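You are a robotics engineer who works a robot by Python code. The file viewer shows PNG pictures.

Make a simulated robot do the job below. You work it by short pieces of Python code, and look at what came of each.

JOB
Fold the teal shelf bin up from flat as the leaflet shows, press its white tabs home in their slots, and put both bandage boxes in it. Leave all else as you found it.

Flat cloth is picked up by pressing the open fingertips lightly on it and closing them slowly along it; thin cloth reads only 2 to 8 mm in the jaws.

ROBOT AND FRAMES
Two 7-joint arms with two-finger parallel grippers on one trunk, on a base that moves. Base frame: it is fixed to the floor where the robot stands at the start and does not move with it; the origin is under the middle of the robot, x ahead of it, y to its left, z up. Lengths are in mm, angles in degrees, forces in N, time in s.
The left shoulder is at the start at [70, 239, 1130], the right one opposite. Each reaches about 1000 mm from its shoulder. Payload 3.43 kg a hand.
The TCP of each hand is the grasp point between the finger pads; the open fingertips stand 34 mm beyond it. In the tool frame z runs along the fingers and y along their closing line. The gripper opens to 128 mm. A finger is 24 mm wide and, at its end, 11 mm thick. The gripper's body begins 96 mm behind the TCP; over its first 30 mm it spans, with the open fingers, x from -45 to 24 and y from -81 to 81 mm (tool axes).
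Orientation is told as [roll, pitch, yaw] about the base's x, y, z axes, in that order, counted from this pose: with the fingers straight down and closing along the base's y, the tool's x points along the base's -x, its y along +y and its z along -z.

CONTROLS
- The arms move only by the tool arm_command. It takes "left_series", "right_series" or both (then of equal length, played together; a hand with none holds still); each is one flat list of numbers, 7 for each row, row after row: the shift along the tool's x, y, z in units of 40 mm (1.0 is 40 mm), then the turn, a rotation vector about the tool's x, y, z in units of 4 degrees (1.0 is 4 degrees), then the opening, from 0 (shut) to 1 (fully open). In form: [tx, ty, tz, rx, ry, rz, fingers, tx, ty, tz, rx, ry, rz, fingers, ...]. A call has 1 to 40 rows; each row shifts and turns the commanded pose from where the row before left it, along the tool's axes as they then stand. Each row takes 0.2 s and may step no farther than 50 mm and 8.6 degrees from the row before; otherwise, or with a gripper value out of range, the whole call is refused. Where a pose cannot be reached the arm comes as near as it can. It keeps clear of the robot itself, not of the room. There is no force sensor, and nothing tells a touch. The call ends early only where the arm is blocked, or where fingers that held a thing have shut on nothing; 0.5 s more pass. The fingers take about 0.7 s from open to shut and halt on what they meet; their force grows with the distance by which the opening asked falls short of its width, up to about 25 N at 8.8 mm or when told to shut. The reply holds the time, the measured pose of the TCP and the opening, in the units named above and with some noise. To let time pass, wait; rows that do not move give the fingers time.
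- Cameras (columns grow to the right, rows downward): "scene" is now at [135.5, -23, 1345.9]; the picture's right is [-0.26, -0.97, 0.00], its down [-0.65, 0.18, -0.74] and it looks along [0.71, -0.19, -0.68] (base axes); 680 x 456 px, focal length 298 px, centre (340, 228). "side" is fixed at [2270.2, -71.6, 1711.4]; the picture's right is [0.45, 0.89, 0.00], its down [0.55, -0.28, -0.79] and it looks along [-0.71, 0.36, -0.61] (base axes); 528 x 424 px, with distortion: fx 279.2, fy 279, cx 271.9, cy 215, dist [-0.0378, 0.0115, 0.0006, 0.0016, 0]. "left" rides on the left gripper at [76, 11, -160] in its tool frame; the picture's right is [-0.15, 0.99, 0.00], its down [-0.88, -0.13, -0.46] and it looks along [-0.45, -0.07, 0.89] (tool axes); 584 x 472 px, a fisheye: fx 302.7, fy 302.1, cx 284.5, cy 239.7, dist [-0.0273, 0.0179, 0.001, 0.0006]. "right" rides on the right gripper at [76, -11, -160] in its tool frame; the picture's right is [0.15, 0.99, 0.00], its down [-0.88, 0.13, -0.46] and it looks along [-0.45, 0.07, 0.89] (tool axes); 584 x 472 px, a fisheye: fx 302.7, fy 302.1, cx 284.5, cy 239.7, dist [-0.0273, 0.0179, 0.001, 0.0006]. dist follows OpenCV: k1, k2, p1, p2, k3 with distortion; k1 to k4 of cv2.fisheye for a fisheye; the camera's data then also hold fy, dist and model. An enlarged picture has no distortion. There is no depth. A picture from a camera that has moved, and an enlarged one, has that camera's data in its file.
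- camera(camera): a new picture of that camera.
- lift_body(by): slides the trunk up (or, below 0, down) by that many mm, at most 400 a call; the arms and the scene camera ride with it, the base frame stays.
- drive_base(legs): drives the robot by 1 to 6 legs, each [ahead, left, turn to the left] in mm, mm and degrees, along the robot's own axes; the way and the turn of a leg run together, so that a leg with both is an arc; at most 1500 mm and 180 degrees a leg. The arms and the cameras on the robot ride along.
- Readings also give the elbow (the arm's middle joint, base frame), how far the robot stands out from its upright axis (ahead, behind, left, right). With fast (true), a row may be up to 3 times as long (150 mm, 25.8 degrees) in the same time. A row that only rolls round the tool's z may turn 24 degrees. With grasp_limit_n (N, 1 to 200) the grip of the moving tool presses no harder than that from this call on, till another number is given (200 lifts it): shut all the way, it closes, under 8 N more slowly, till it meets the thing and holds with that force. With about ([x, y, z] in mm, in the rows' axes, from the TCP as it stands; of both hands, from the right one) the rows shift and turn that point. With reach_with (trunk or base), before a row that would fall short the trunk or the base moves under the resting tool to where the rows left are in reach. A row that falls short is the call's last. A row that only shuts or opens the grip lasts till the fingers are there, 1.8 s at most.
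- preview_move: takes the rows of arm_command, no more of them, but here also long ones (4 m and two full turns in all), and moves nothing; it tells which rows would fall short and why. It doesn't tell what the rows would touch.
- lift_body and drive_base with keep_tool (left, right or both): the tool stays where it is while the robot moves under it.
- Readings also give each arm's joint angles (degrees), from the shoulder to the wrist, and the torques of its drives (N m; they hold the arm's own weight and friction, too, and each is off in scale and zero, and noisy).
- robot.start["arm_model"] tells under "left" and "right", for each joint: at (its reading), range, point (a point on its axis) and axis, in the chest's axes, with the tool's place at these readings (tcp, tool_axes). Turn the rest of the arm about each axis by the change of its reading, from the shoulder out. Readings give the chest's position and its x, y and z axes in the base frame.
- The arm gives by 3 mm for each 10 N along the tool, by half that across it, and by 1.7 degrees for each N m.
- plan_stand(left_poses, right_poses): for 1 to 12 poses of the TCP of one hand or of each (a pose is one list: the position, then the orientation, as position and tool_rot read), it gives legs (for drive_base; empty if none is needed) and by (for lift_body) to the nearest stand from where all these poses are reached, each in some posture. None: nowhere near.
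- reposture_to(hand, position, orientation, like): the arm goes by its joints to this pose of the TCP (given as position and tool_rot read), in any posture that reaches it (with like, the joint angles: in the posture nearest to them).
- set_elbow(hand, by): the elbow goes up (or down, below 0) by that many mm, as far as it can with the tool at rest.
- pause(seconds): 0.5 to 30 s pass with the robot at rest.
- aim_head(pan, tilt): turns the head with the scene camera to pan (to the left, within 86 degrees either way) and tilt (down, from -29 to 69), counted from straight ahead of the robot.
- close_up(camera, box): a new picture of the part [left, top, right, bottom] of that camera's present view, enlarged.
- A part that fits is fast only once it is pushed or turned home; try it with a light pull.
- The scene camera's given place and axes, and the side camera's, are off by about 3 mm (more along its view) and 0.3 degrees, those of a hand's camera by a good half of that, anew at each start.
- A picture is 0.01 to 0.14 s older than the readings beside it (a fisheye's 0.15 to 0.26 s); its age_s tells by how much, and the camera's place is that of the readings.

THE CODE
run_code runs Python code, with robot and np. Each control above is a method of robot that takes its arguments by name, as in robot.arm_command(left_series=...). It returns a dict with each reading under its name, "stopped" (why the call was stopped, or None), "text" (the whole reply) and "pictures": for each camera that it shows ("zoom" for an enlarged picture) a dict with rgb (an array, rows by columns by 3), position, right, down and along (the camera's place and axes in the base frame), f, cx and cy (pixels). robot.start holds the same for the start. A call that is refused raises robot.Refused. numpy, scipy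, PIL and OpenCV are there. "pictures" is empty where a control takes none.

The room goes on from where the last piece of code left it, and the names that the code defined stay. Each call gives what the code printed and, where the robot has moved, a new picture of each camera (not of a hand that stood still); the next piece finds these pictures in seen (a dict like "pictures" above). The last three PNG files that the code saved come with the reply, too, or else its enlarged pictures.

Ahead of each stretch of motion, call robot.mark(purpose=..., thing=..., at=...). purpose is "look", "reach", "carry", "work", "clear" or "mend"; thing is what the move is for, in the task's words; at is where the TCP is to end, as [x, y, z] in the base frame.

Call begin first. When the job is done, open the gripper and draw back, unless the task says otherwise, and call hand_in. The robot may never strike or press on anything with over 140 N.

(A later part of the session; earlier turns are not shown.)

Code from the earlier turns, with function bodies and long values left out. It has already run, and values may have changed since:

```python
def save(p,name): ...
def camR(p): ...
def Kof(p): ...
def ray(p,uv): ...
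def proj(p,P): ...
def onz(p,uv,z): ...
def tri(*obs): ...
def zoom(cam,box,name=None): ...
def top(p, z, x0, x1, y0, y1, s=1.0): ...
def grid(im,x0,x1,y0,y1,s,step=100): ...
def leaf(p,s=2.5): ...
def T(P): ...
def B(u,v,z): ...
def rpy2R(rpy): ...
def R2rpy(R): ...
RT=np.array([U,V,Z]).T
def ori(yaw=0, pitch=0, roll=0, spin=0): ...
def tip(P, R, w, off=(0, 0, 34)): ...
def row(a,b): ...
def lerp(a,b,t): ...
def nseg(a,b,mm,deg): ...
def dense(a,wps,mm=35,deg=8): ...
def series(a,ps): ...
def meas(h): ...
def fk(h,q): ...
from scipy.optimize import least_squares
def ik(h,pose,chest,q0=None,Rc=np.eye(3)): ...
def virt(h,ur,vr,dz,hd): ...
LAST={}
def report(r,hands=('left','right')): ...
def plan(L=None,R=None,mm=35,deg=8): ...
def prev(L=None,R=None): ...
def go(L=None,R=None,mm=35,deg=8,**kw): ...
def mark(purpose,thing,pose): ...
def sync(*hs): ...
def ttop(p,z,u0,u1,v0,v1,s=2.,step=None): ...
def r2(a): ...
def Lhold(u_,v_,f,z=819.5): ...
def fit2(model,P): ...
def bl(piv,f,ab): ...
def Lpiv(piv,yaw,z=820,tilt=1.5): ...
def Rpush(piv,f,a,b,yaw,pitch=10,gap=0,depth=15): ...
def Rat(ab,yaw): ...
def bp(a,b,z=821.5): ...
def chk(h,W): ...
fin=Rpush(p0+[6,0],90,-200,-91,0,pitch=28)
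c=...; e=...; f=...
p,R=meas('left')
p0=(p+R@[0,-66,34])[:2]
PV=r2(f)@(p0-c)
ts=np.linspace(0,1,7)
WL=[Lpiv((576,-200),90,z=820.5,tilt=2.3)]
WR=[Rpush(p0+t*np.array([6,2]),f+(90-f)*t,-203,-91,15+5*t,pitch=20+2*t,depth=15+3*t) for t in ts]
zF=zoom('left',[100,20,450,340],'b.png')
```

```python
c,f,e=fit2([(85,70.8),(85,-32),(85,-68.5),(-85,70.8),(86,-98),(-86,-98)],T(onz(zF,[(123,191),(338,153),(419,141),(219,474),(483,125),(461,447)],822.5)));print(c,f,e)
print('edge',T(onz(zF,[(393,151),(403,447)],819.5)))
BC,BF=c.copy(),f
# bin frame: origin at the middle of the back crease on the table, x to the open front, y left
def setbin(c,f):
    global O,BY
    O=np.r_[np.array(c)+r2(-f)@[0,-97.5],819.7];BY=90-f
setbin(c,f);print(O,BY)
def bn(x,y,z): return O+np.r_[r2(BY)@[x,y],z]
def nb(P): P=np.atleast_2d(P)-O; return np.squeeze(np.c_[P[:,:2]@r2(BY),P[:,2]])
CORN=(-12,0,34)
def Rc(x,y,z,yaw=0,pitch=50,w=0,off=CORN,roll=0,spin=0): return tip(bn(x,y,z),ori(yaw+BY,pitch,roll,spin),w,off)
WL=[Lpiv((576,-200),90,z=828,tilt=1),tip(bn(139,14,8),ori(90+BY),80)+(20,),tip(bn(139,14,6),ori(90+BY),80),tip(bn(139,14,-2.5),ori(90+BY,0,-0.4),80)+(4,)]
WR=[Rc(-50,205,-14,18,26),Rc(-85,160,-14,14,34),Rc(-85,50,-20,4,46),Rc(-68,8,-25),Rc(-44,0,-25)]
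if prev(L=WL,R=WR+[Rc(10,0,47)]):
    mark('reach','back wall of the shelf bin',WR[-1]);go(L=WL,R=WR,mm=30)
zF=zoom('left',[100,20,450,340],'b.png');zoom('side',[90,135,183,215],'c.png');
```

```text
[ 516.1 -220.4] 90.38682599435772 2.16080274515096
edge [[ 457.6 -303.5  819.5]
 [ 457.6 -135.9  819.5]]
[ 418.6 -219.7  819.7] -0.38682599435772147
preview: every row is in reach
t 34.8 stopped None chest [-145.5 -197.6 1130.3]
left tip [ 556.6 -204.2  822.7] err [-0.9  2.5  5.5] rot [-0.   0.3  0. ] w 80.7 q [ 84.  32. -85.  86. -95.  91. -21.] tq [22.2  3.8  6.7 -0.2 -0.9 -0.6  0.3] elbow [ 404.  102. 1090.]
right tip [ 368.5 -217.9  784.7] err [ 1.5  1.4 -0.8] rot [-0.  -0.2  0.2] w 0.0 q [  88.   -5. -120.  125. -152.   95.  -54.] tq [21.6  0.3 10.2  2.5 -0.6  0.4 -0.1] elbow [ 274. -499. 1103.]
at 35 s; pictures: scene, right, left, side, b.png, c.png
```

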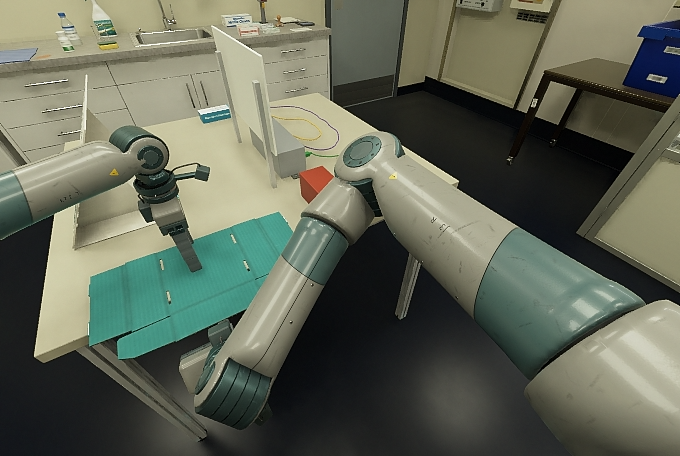

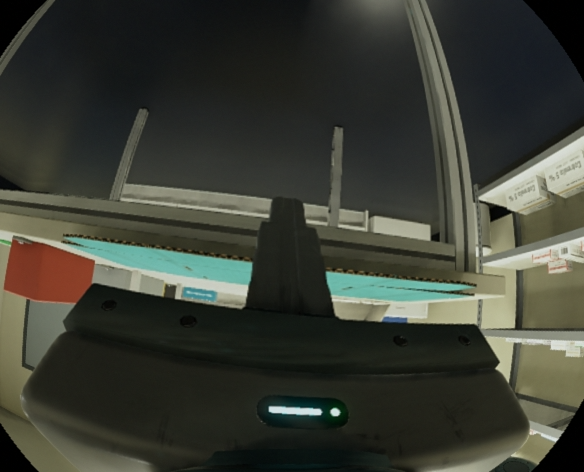

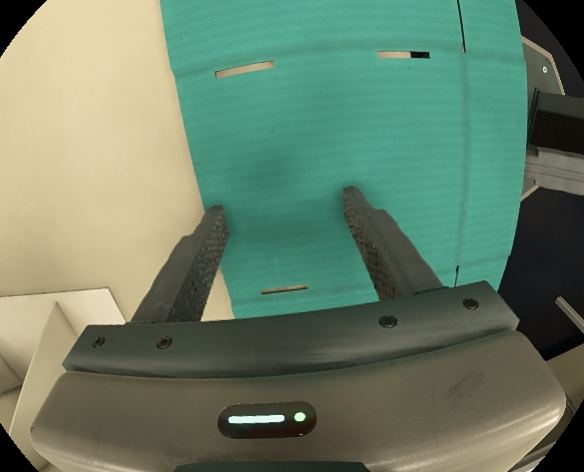

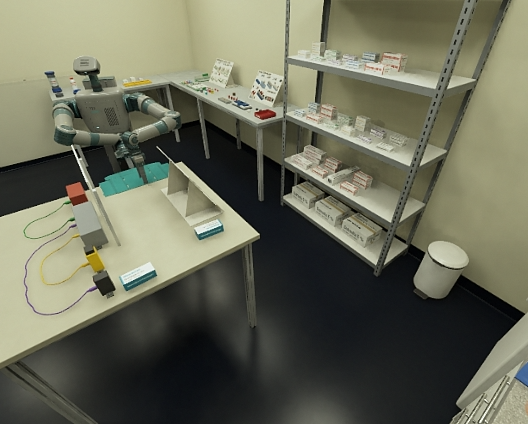

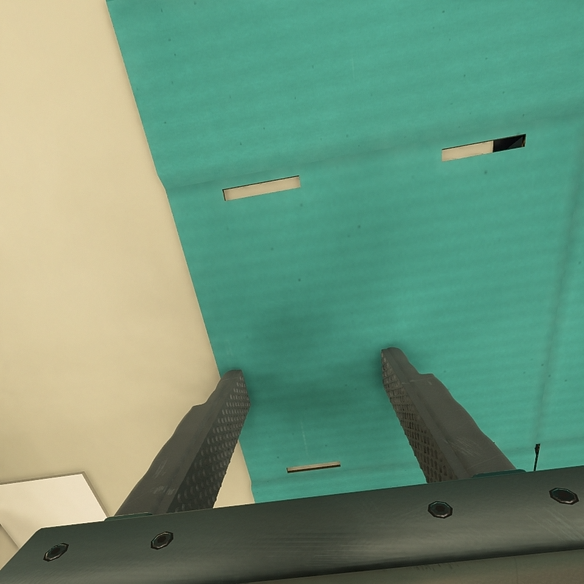

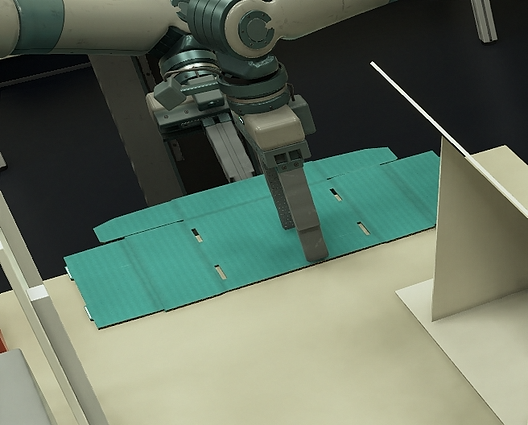

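```python
c,f,e=fit2([(85,70.8),(85,-32),(85,-68.5),(-85,70.8),(-86,-98)],T(onz(zF,[(222,188),(442,148),(526,134),(288,472),(538,444)],822.7)));print(c,f,e)
def backw(th,r=46,y=0):
    t=np.radians(th);return Rc(-r*np.cos(t)-2*np.sin(t),y,2+r*np.sin(t)-2*np.cos(t))
WR=[Rc(-44,0,-10),Rc(-43,0,4),Rc(-41,0,18)]+[backw(t) for t in (42,54,66,78,90,102)]
def looks():
    global zl_,zs_,zc_
    zl_=zoom('left',[270,10,584,324],'a.png');zs_=zoom('side',[92,140,180,211],'b.png');zc_=zoom('scene',[60,190,330,371],'c.png')
if prev(R=WR):
    mark('work','back wall of the shelf bin',WR[-1]);go(R=WR,mm=15)
looks()
```

```text
[ 514.  -221.1] 90.23828030133524 0.7734699412613963
preview: every row is in reach
t 37.0 stopped None chest [-145.2 -197.7 1130.2]
right tip [ 417.9 -216.6  861. ] err [-0.6  3.   3.1] rot [-0.1 -0.   0.3] w 0.0 q [  96.   -2. -112.  122. -143.   89.  -62.] tq [23.8  1.3 10.9 -0.3 -1.3  0.7 -0.1] elbow [ 271. -522. 1165.]
at 37 s; pictures: scene, right, side, a.png, b.png, c.png
```

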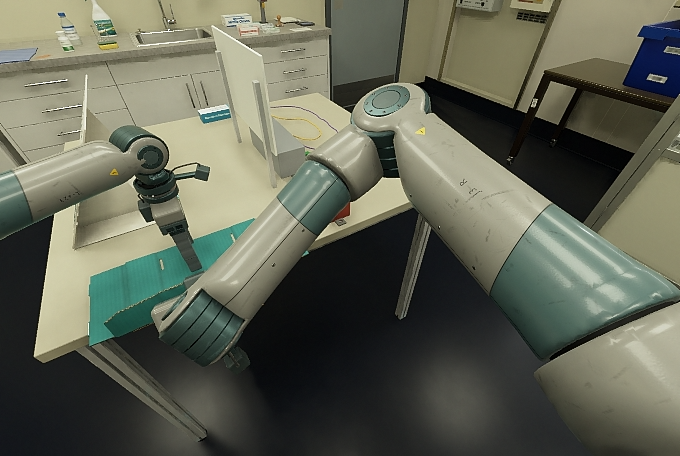

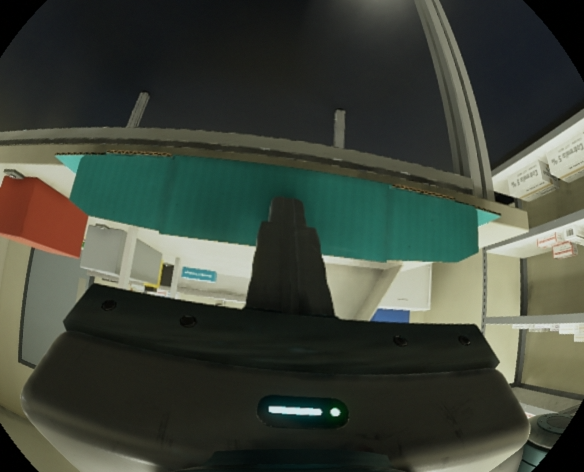

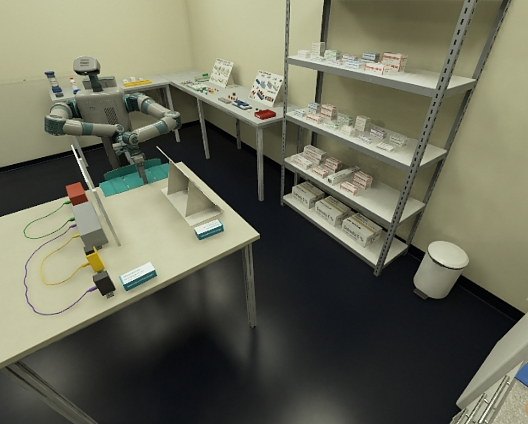

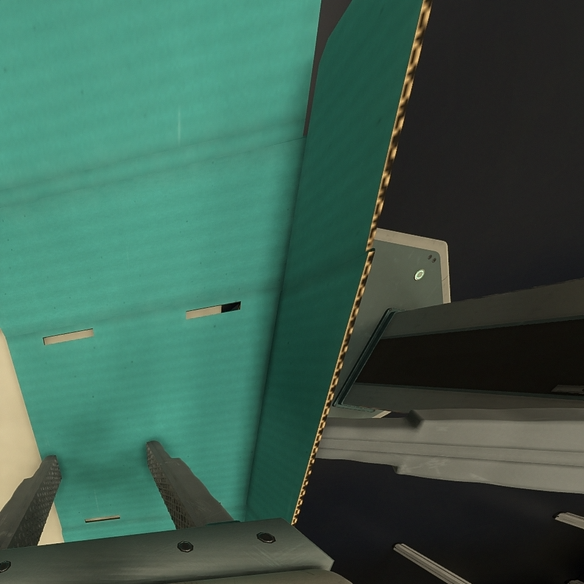

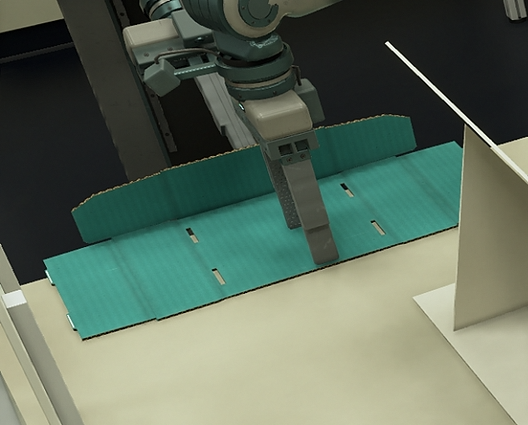

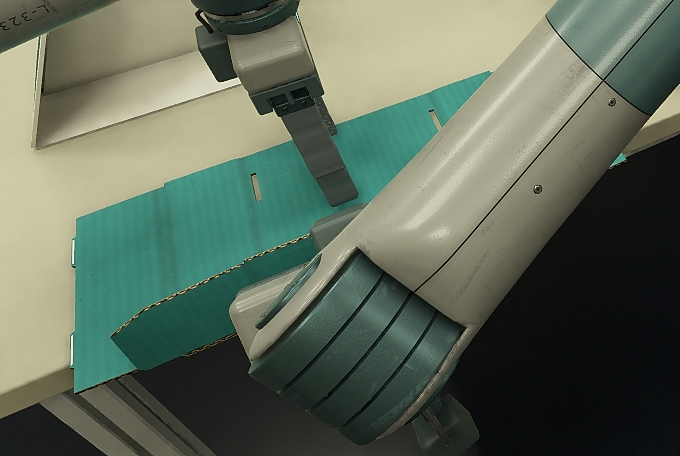

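```python
setbin(c+[1,0],f)
def ony(p,uv,y):
    o=nb(T(p['position']));d=nb(T(p['position']+ray(p,uv)))-o;return o+d*(y-o[1])/d[1]
def bz(p,uv,z): return nb(T(onz(p,uv,O[2]+z)))
print('top corner',bz(zl_,(372,250),63),'crease',bz(zl_,(279,288),3),nb(T(tri((zl_,(372,250)),(zs_,(160,170)))[0])))
WR=[Rc(-20,-10,45)]
mark('clear','back wall of the shelf bin',WR[-1]);go(R=WR,mm=12)
looks()
```

```text
top corner [  5.3 -86.4  63. ] crease [  4.4 -88.    3. ] [ 16.2 -86.7  77.3]
t 38.2 stopped None chest [-145.7 -197.2 1130. ]
right tip [ 390.2 -229.4  857.2] err [0.4 1.1 1.7] rot [-0.  -0.1  0.1] w 0.0 q [  96.   -2. -113.  127. -144.   93.  -59.] tq [21.9  1.3 10.5  1.4 -0.9  0.7  0. ] elbow [ 274. -525. 1161.]
at 38 s; pictures: scene, right, side, a.png, b.png, c.png
```

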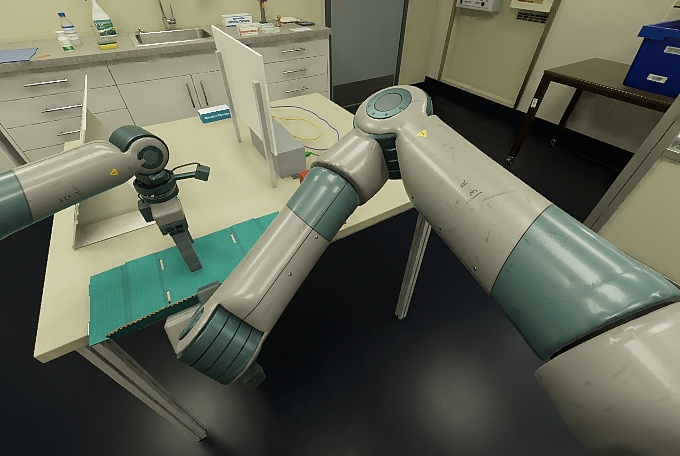

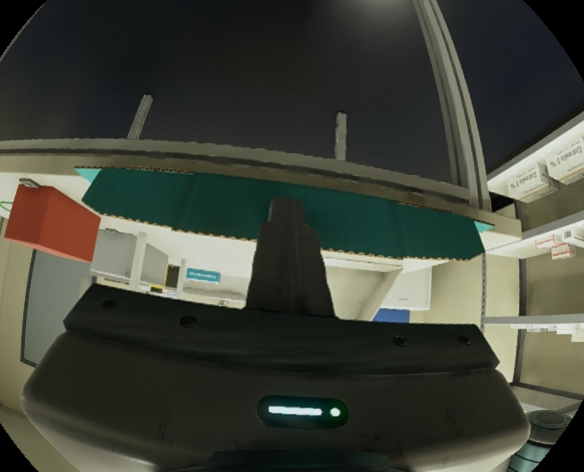

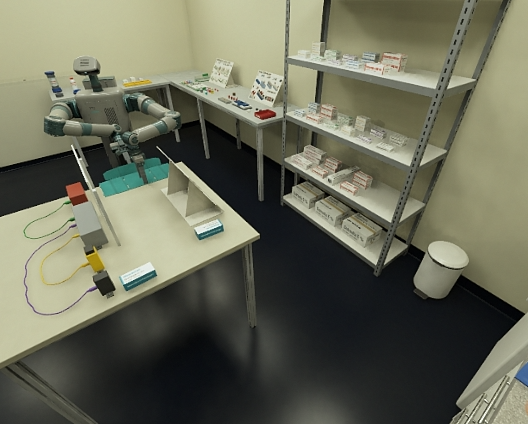

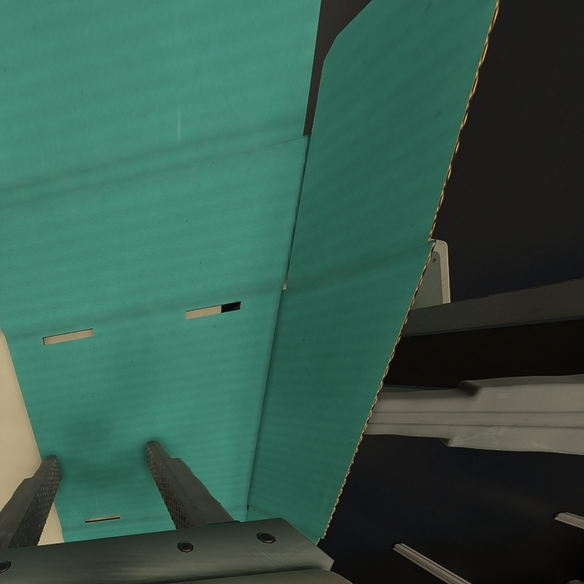

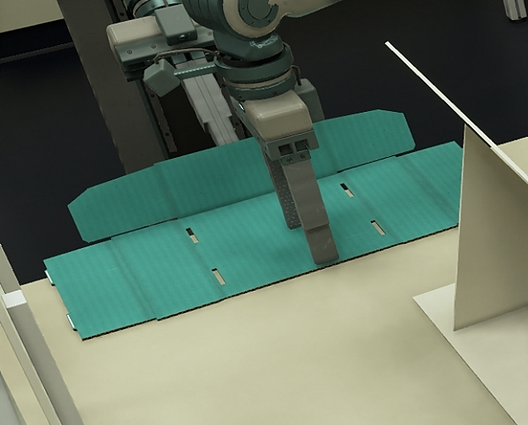

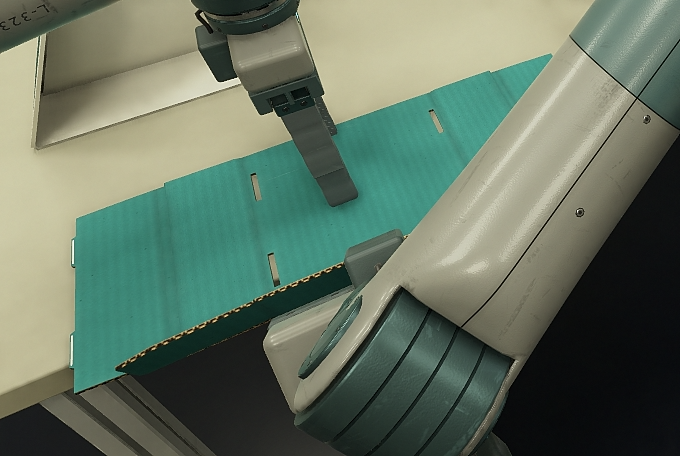

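```python
def backang(p,uv,y=-86,H=61,hx=1,hz=2):
    ths=np.arange(0,170,0.5);P=np.array([bn(hx-H*np.cos(np.radians(t)),y,hz+H*np.sin(np.radians(t))) for t in ths])
    d=np.linalg.norm(proj(p,P@RT.T)-uv,axis=1);return ths[d.argmin()],d.min().round(1)
print(backang(zl_,(372,250)),backang(zl_,(434,240)))
p,R=meas('right');print(nb(p+R@CORN), nb(T(LAST['right_position'])+R@CORN))
print(proj(zl_,(np.array([p+R@[-12,s*16,-8] for s in (-1,1)]+[p+R@[-12,s*11,34] for s in (-1,1)]))@RT.T))
zoom('left',[450,120,550,220],'a.png');zoom('right',[230,170,350,280],'b.png');zoom('scene',[140,265,253,341],'c.png')
```

```text
(np.float64(93.5), np.float64(1.4)) (np.float64(60.5), np.float64(4.4))
[-19.6  -8.9  46.7] [-19.1  -8.5  46.5]
[[468.9 382.2]
 [435.9 443.4]
 [345.3 396.6]
 [334.3 431. ]]
at 38 s; pictures: a.png, b.png, c.png
```

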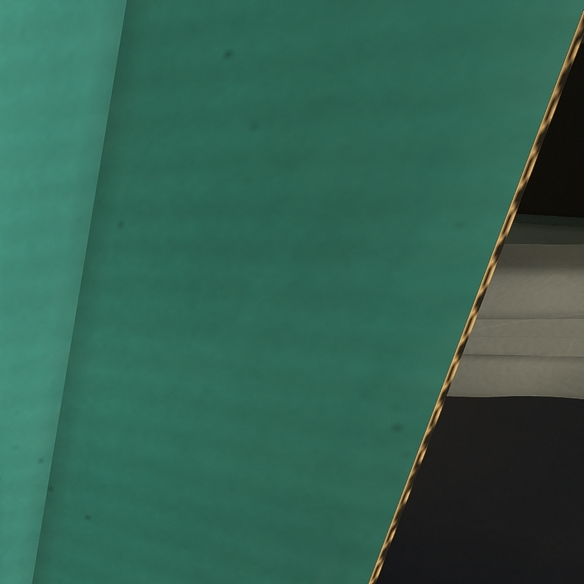

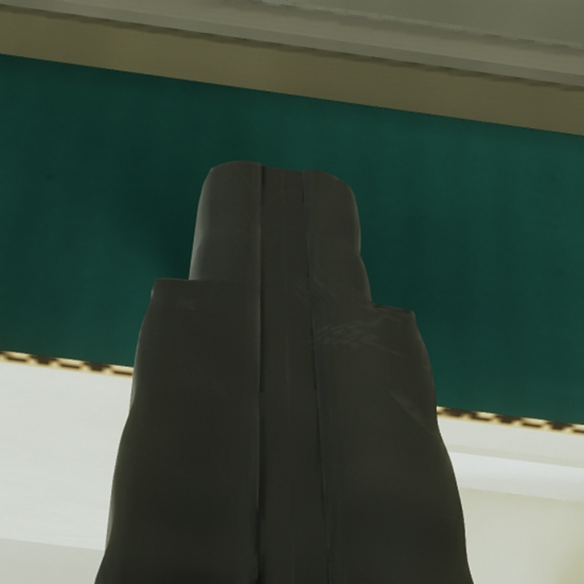

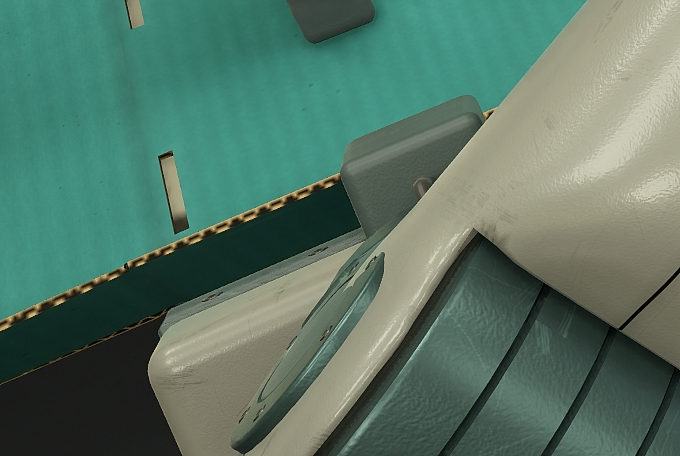

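```python
WR=[backw(t,y=-10) for t in (82,96,108,118,126,133)]
mark('work','back wall of the shelf bin',WR[-1]);r=go(R=WR,mm=15);report(r,['left'])
looks()
```

```text
t 39.7 stopped None chest [-146.  -196.9 1130. ]
right tip [ 439.9 -228.8  849.4] err [0.1 1.8 1.7] rot [ 0.  -0.3  0.2] w 0.0 q [  96.   -0. -113.  120. -145.   85.  -64.] tq [22.6  3.2  9.3 -0.6 -0.6  0.9 -0. ] elbow [ 270. -537. 1161.]
t 39.7 stopped None chest [-146.  -196.9 1130. ]
left tip [ 557.5 -204.1  822.3] err [-0.1  2.7  5.1] rot [-0.2  0.3  0.1] w 79.9 q [ 84.  32. -85.  86. -96.  91. -21.] tq [21.4  3.5  5.3  0.9 -0.  -0.3  0.4] elbow [ 404.  102. 1090.]
at 40 s; pictures: scene, right, side, a.png, b.png, c.png
```

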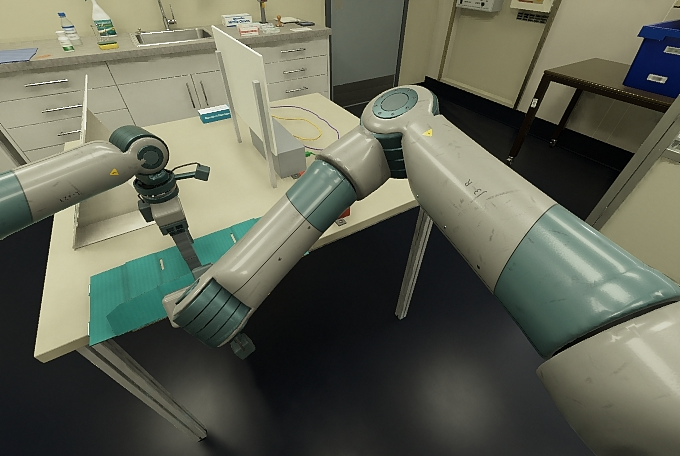

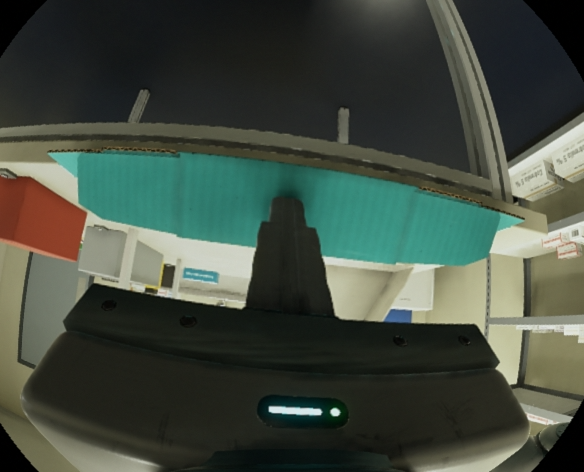

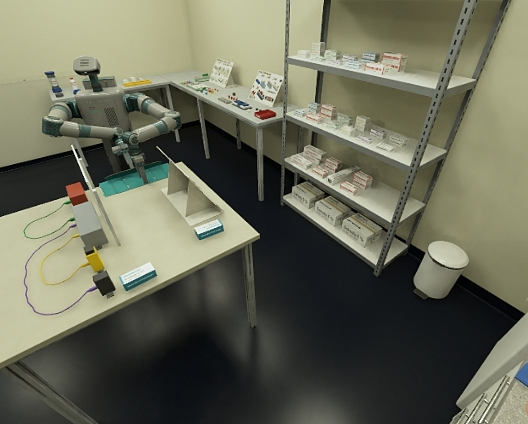

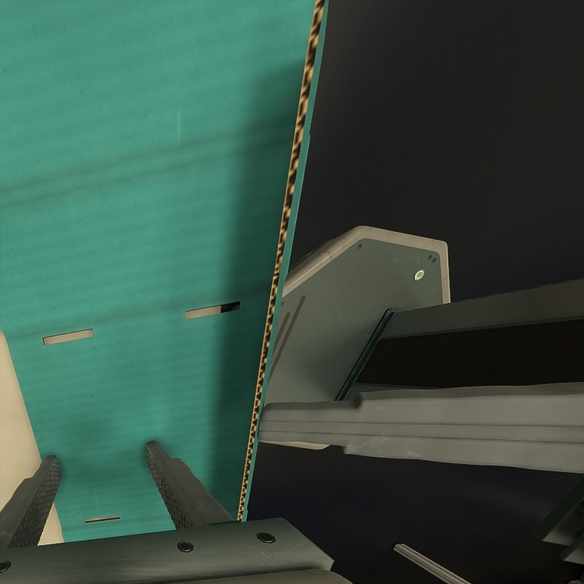

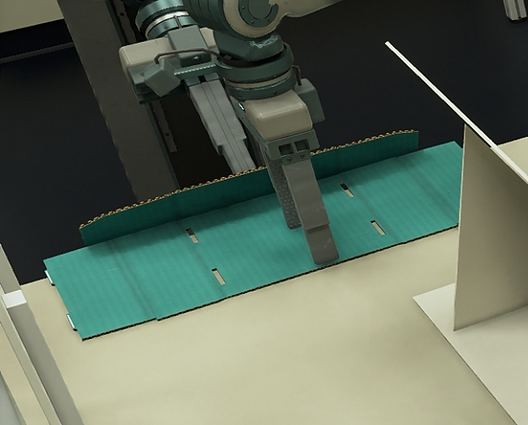

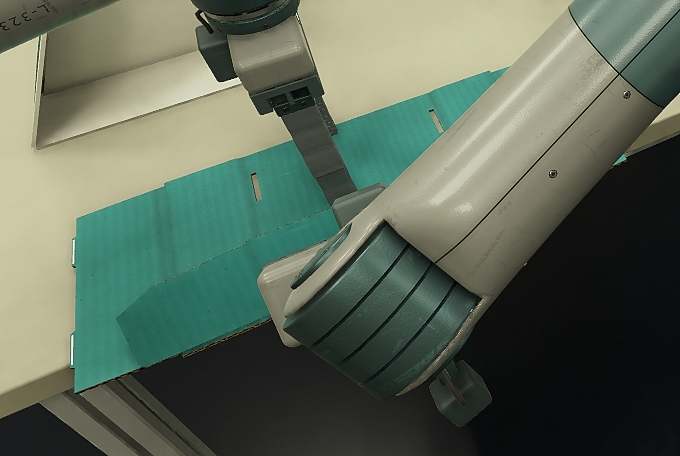

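```python
print(backang(zl_,(278,270)))
p,R=meas('right');print(proj(zl_,(np.array([p+R@[-12,s*16,-8] for s in (-1,1)]+[p+R@[-12,s*11,34] for s in (-1,1)]))@RT.T))
zprev=zl_
WR=[Rc(5,-10,42),Rc(-22,-12,42)]
mark('clear','back wall of the shelf bin',WR[-1]);go(R=WR,mm=14)
looks()
```

```text
(np.float64(125.5), np.float64(4.7))
[[347.3 397.2]
 [329.8 452. ]
 [255.3 407.9]
 [250.6 439.4]]
t 41.2 stopped None chest [-145.7 -197.2 1130. ]
right tip [ 387.3 -232.8  851.9] err [-0.6 -0.2 -0.7] rot [-0.1 -0.1 -0.1] w 0.0 q [  95.   -2. -113.  128. -145.   93.  -58.] tq [21.4  0.5 10.2  1.8 -0.6  0.6  0. ] elbow [ 271. -527. 1157.]
at 41 s; pictures: scene, right, side, a.png, b.png, c.png
```

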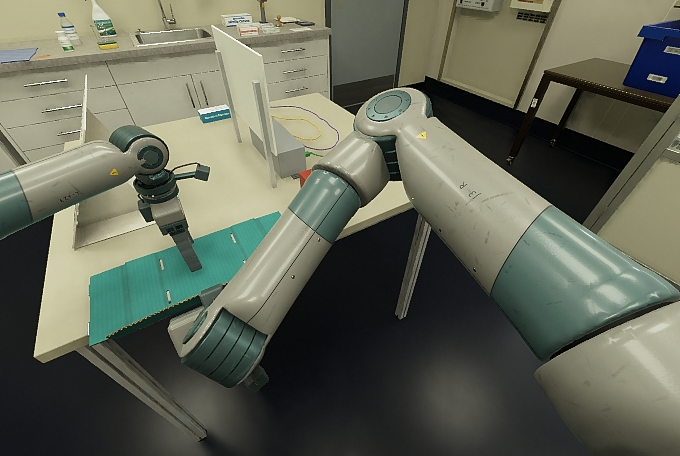

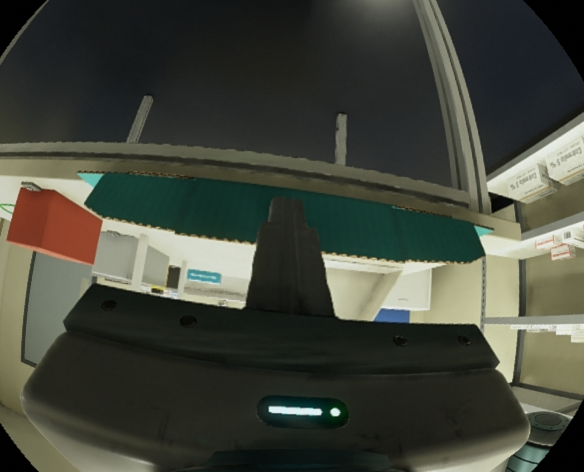

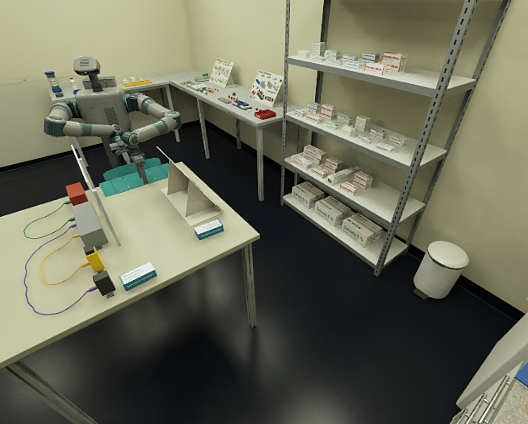

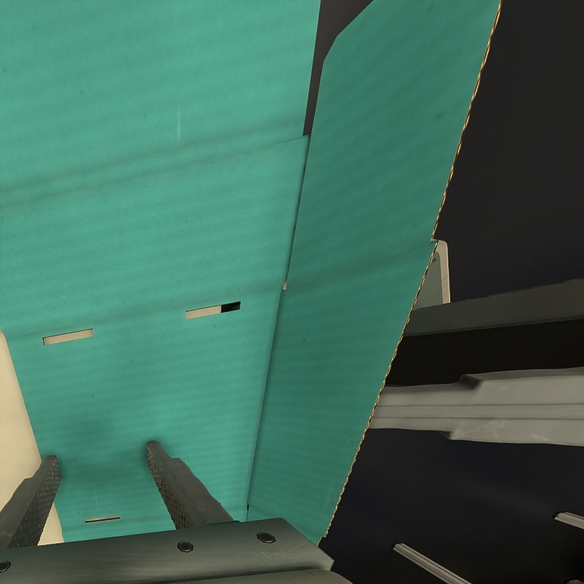

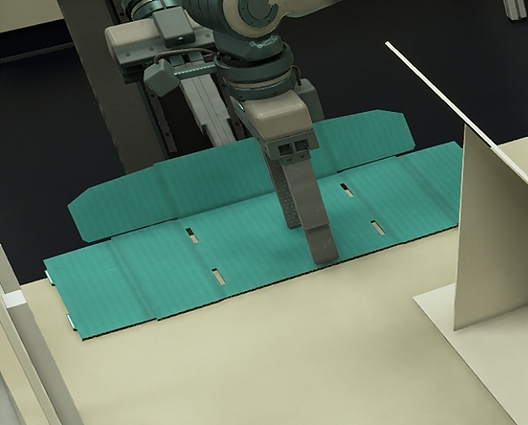

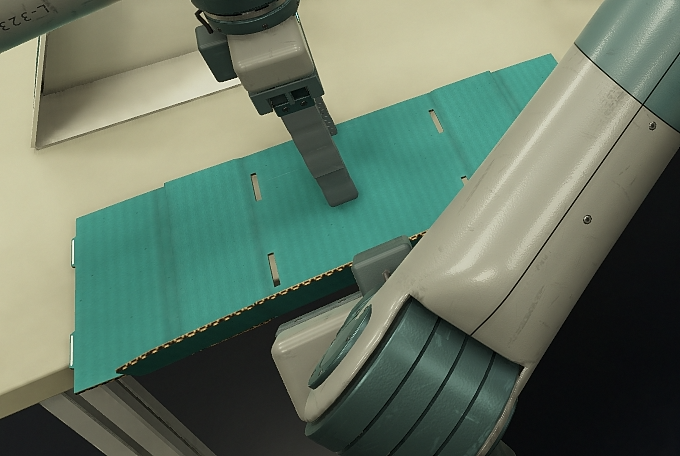

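```python
print(backang(zl_,(436.5,241)))
WR=[Rc(-45,-45,36)]
mark('clear','back wall of the shelf bin',WR[-1]);go(R=WR,mm=16)
looks()
```

```text
(np.float64(57.5), np.float64(4.4))
t 42.2 stopped None chest [-145.9 -197.5 1130. ]
right tip [ 366.6 -262.8  847.7] err [1.8 2.5 1.1] rot [ 0.1 -0.3  0. ] w 0.0 q [  95.    2. -115.  134. -148.   95.  -56.] tq [22.1  0.8  9.7  2.3 -0.6  0.6  0. ] elbow [ 265. -554. 1156.]
at 42 s; pictures: scene, right, side, a.png, b.png, c.png
```

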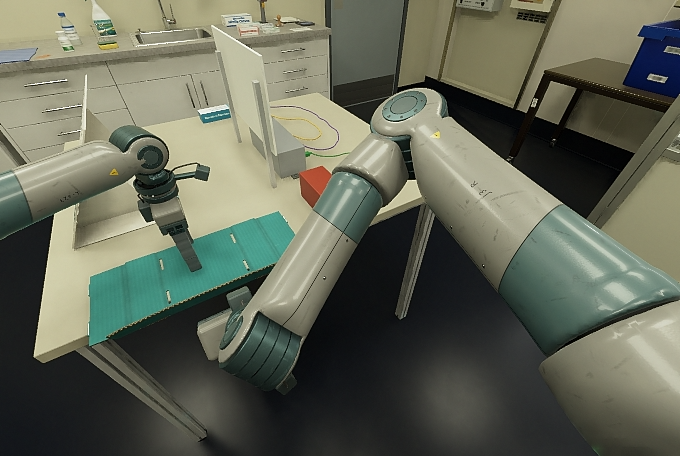

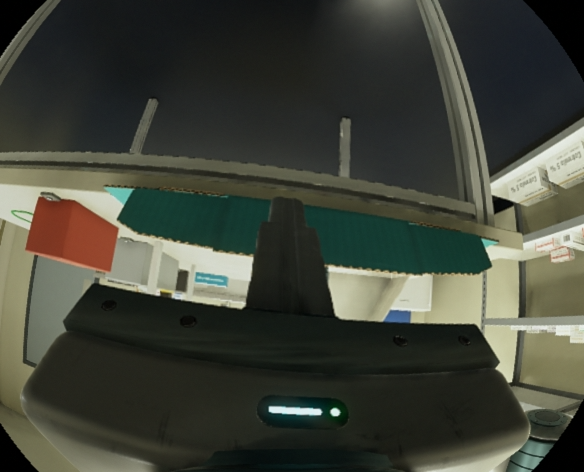

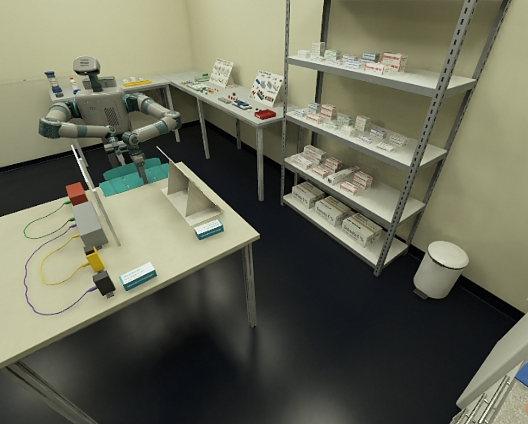

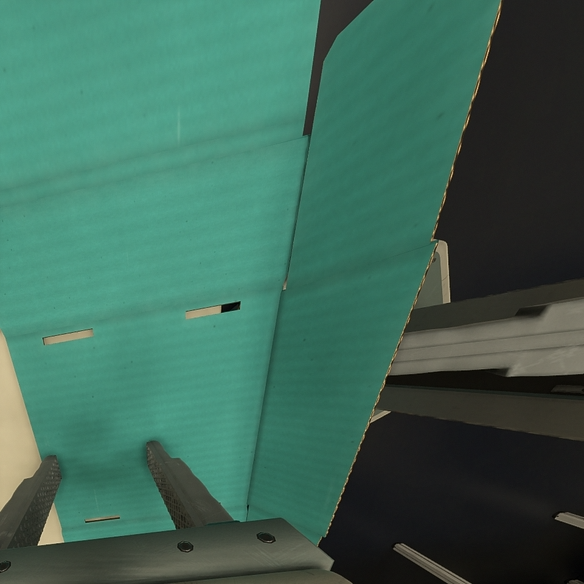

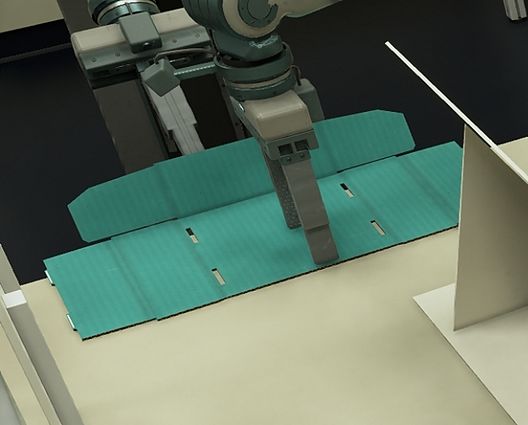

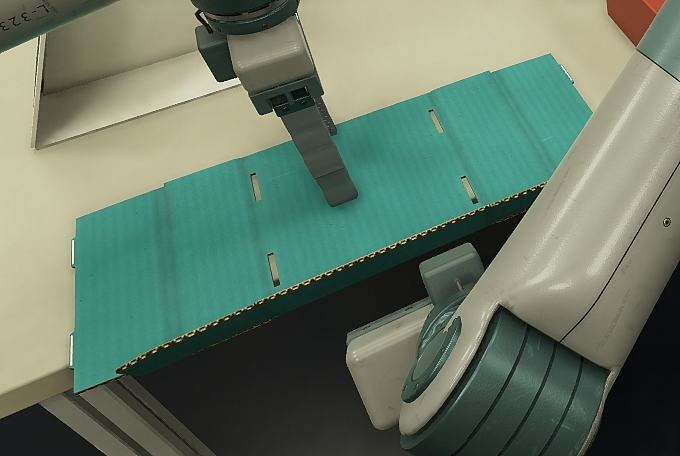

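```python
def earR(th,gap=0,h=18,r=62,be=58,pitch=38):
    b=np.radians(be);t=np.radians(th);eh=np.array([-np.cos(b),0,np.sin(b)]);en=np.array([np.sin(b),0,np.cos(b)]);el=np.array([0,-1.,0])
    d=np.cos(t)*el+np.sin(t)*en;m=np.sin(t)*el-np.cos(t)*en
    P=np.array([3,-85,2])+h*eh+r*d+(1+12*abs(np.cos(t))+11*abs(np.sin(t))+gap)*m
    return Rc(*P,pitch=pitch,off=(0,0,34))
WR=[Rc(-42,-110,20,pitch=42,off=(0,0,34))+(30,),earR(0,gap=8,h=22)+(30,)]+[earR(t) for t in range(15,121,15)]
print([nb(w[0]+34*w[1][:,2]) for w in WR])
if prev(R=WR):
    mark('work','right ear of the shelf bin',WR[-1]);go(R=WR,mm=20)
looks()
```

```text
[array([ -42., -110.,   20.]), array([ -26.5, -147. ,    9.5]), array([  -5.6, -148.9,   17.9]), array([   7.3, -147.1,   25.9]), array([  20.3, -141. ,   34. ]), array([  32. , -130.3,   41.3]), array([  41. , -115.3,   47. ]), array([ 46. , -97. ,  50.1]), array([ 47.5, -83.2,  51. ]), array([ 46. , -68.3,  50.1])]
preview: every row is in reach
t 45.4 stopped None chest [-145.6 -197.4 1129.9]
right tip [ 463.6 -288.7  870.3] err [0.3 0.5 0.5] rot [-0.  -0.1 -0. ] w 0.0 q [ 103.    8. -112.  115. -127.   71.  -77.] tq [23.7  0.9 11.4  0.  -0.7 -0.1  0. ] elbow [ 245. -596. 1216.]
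at 45 s; pictures: scene, right, side, a.png, b.png, c.png
```

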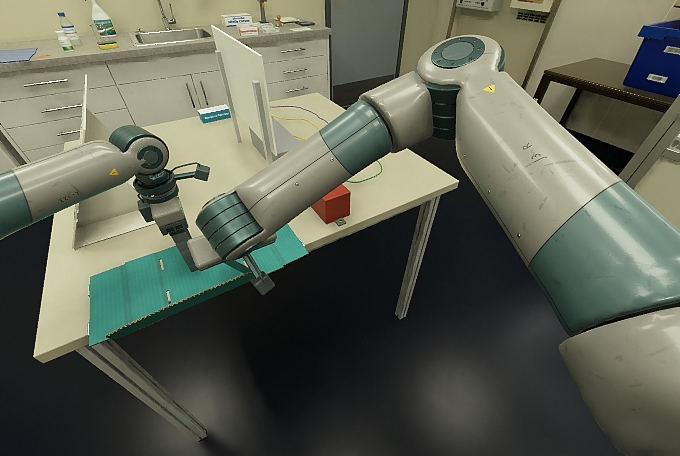

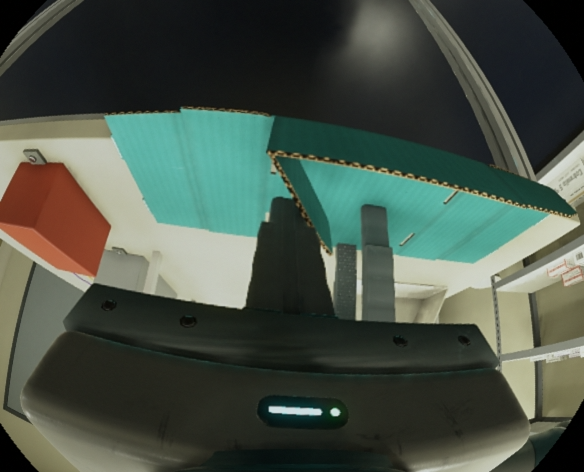

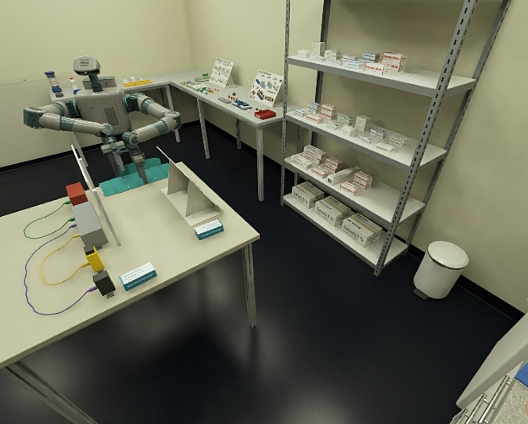

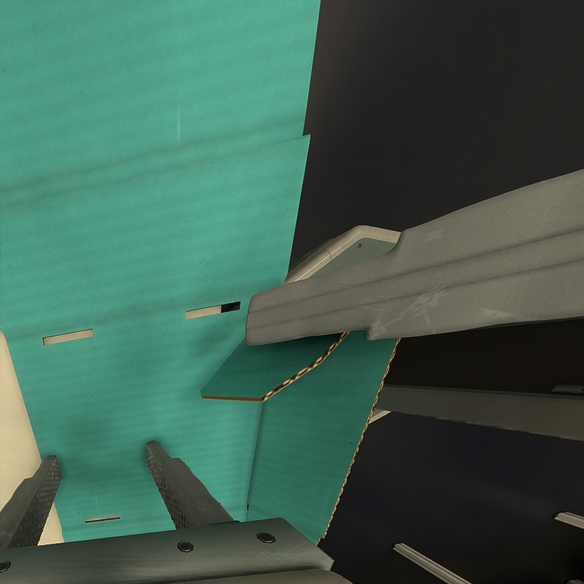

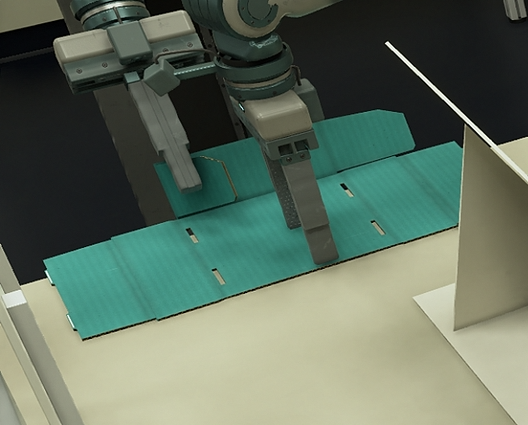

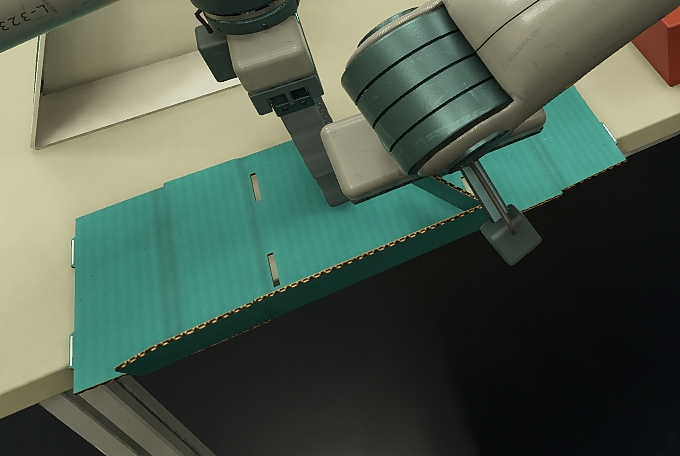

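```python
p,R=meas('right');print(proj(zl_,(np.array([p+R@[-12,s*16,-8] for s in (-1,1)]+[p+R@[-12,s*11,34] for s in (-1,1)]))@RT.T))
print(proj(zs_,(np.array([p+R@[-12,s*16,-8] for s in (-1,1)]+[p+R@[-12,s*11,34] for s in (-1,1)]))@RT.T))
TC=(0,0,34)
def Hp(x,y,z,w=0,pitch=0,roll=0,spin=0,yaw=0,off=TC,mm=None):
    t=tip(bn(x,y,z),ori(yaw+BY,pitch,roll,spin),w,off);return t+(mm,) if mm else t
WR=[Hp(28,-88,76,0,38,mm=20),Hp(2,-88,106,0,33,3,-8,mm=20),Hp(-18,-50,100,40,16,14,-50),Hp(-20,-25,70,60,0,25,-90),Hp(-19,-6,22,60,0,25,-90,mm=18)]
if prev(R=WR+[Hp(4,-6,22,3,0,25,-90)]):
    mark('reach','back wall of the shelf bin',WR[-1]);go(R=WR,mm=25)
looks()
```

```text
[[379.3 236.9]
 [347.1 345.6]
 [243.9 296.8]
 [238.3 348.4]]
[[165.4 163.2]
 [197.7 154.6]
 [187.3 199.6]
 [209.4 193.4]]
preview: every row is in reach
t 49.9 stopped None chest [-144.2 -197.8 1130.3]
right tip [ 399.3 -225.5  840.9] err [ 0.9  1.1 -0.8] rot [-0.1  0.1  0.2] w 60.0 q [ 88.  14. -94.  98. -82.  63. -25.] tq [26.  -0.5 12.2  1.4  0.2 -0.5  0.1] elbow [ 237. -634. 1112.]
at 50 s; pictures: scene, right, side, a.png, b.png, c.png
```

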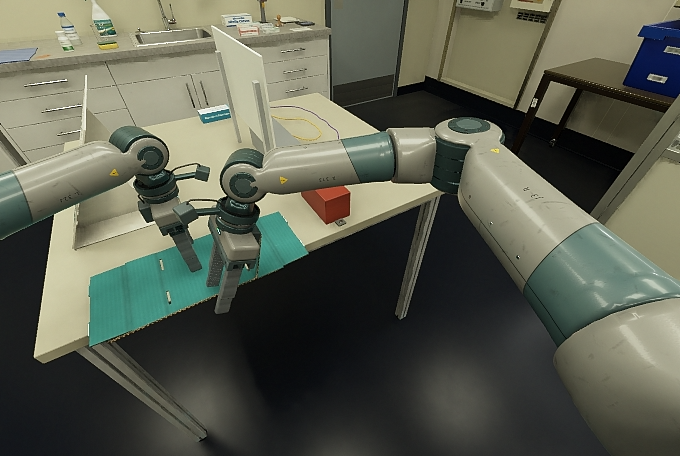

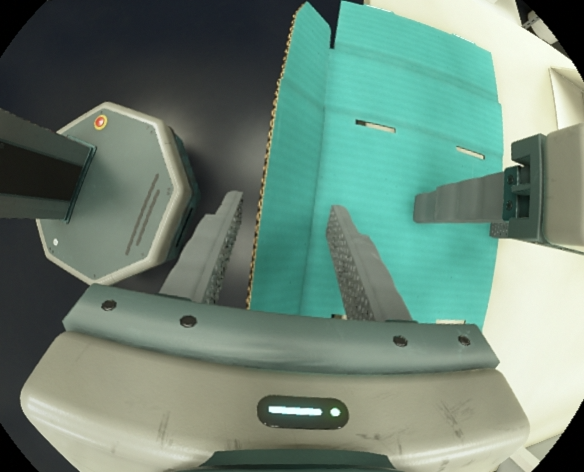

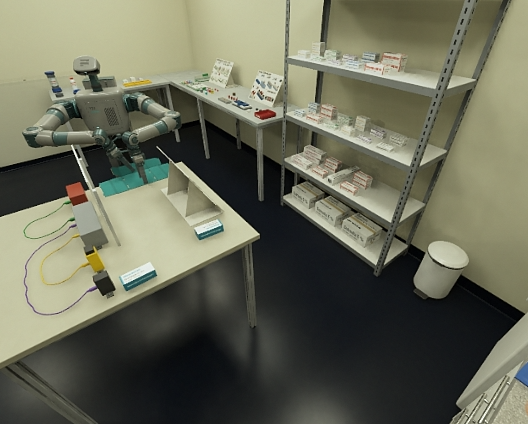

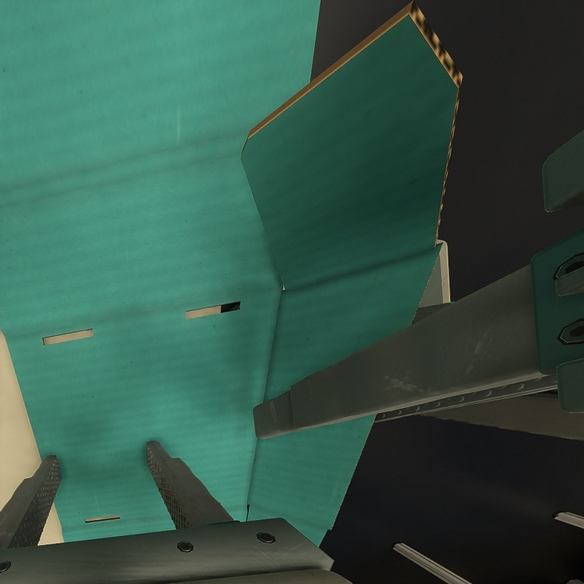

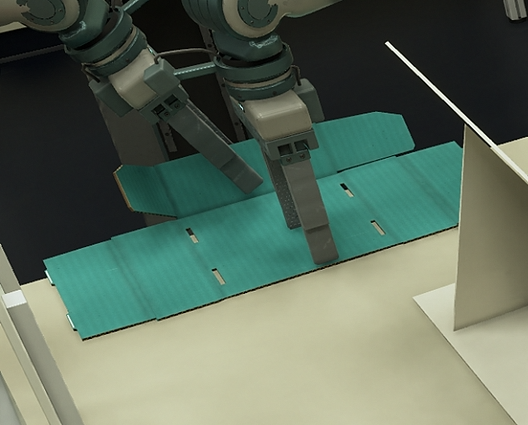

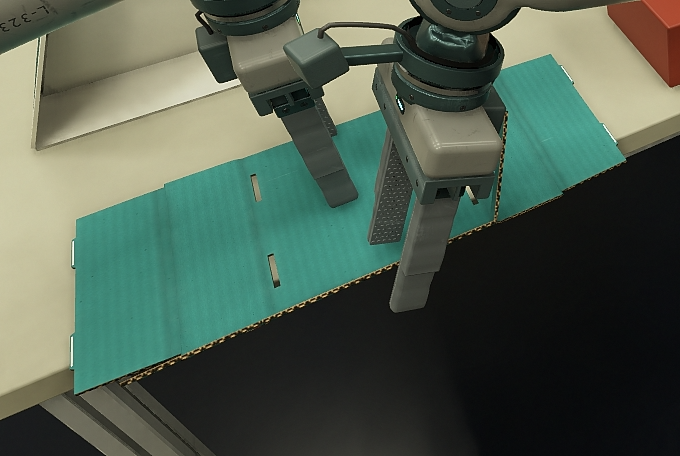

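```python
def earpt(be,th,r,h,s=-1):
    b=np.radians(be);t=np.radians(th);eh=np.array([-np.cos(b),0,np.sin(b)]);en=np.array([np.sin(b),0,np.cos(b)]);el=np.array([0,s,0.])
    return np.array([1,s*85,2])+h*eh+r*(np.cos(t)*el+np.sin(t)*en)
def pb(p,P): return proj(p,np.array([bn(*x) for x in np.atleast_2d(P)])@RT.T)
def res(x): return np.r_[(pb(zl_,[earpt(*x,91,7),earpt(*x,91,43),earpt(*x,65,55),earpt(*x,0,61)])-[(248,137),(412,6),(460,80),(440,243)]).ravel(),(pb(zs_,[earpt(*x,91,43),earpt(*x,91,7)])-[(116,173),(128,206)]).ravel()]
s=least_squares(res,[58,58]);print(s.x,s.fun)
zr_=zoom('right',[200,60,500,340],'a.png')
```

```text
[50.3 59.2] [ 10.5 -10.   -1.4   2.5  -2.2   8.5  -5.2   6.9   3.   10.1   5.7   9.6]
at 50 s; pictures: a.png
```

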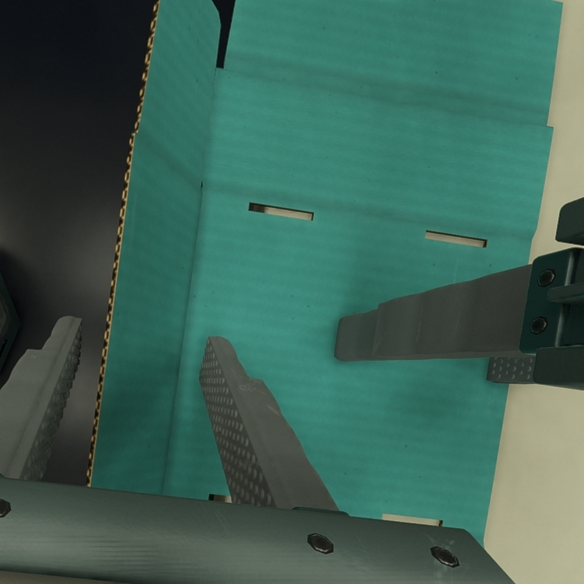

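```python
print(bz(zr_,np.array([(202,186),(163,490),(249,202),(488,239),(209,494)])-[3,5],3))
p,R=meas('right');print(nb(p+R@[0,30,34]),proj(zr_,np.array([p+R@[12,s*30,34] for s in (-1,1)])@RT.T))
xb=float(np.mean(bz(zr_,np.array([(202,186),(163,490)])-[3,5],3)[:,0]));print(xb)
xc=float(np.clip(xb-1.5,1,5))
WR=[Hp(-10,-6,22,42,0,25,-90),Hp(-2,-6,22,24,0,25,-90),Hp(xc,-6,22,10,0,25,-90),Hp(xc,-6,22,0,0,25,-90)]
mark('work','back wall of the shelf bin',WR[-1]);go(R=WR,mm=25)
looks()
```

```text
[[  1.7  86.3   3. ]
 [  3.8 -76.7   3. ]
 [ 27.8  82.1   3. ]
 [163.4  84.    3. ]
 [ 29.1 -75.9   3. ]]
[11.8 -4.8 21.2] [[ 80.8 313.1]
 [205.4 331. ]]
2.7500150850606984
t 51.3 stopped None chest [-144.5 -197.8 1130.3]
right tip [ 419.2 -226.6  840.4] err [ 0.4  0.2 -1.2] rot [-0.3 -0.1  0.1] w 2.2 q [ 88.  13. -93.  94. -81.  64. -28.] tq [26.  -0.  11.3  2.   0.7 -0.2  0.1] elbow [ 243. -627. 1113.]
at 51 s; pictures: scene, right, side, a.png, b.png, c.png
```

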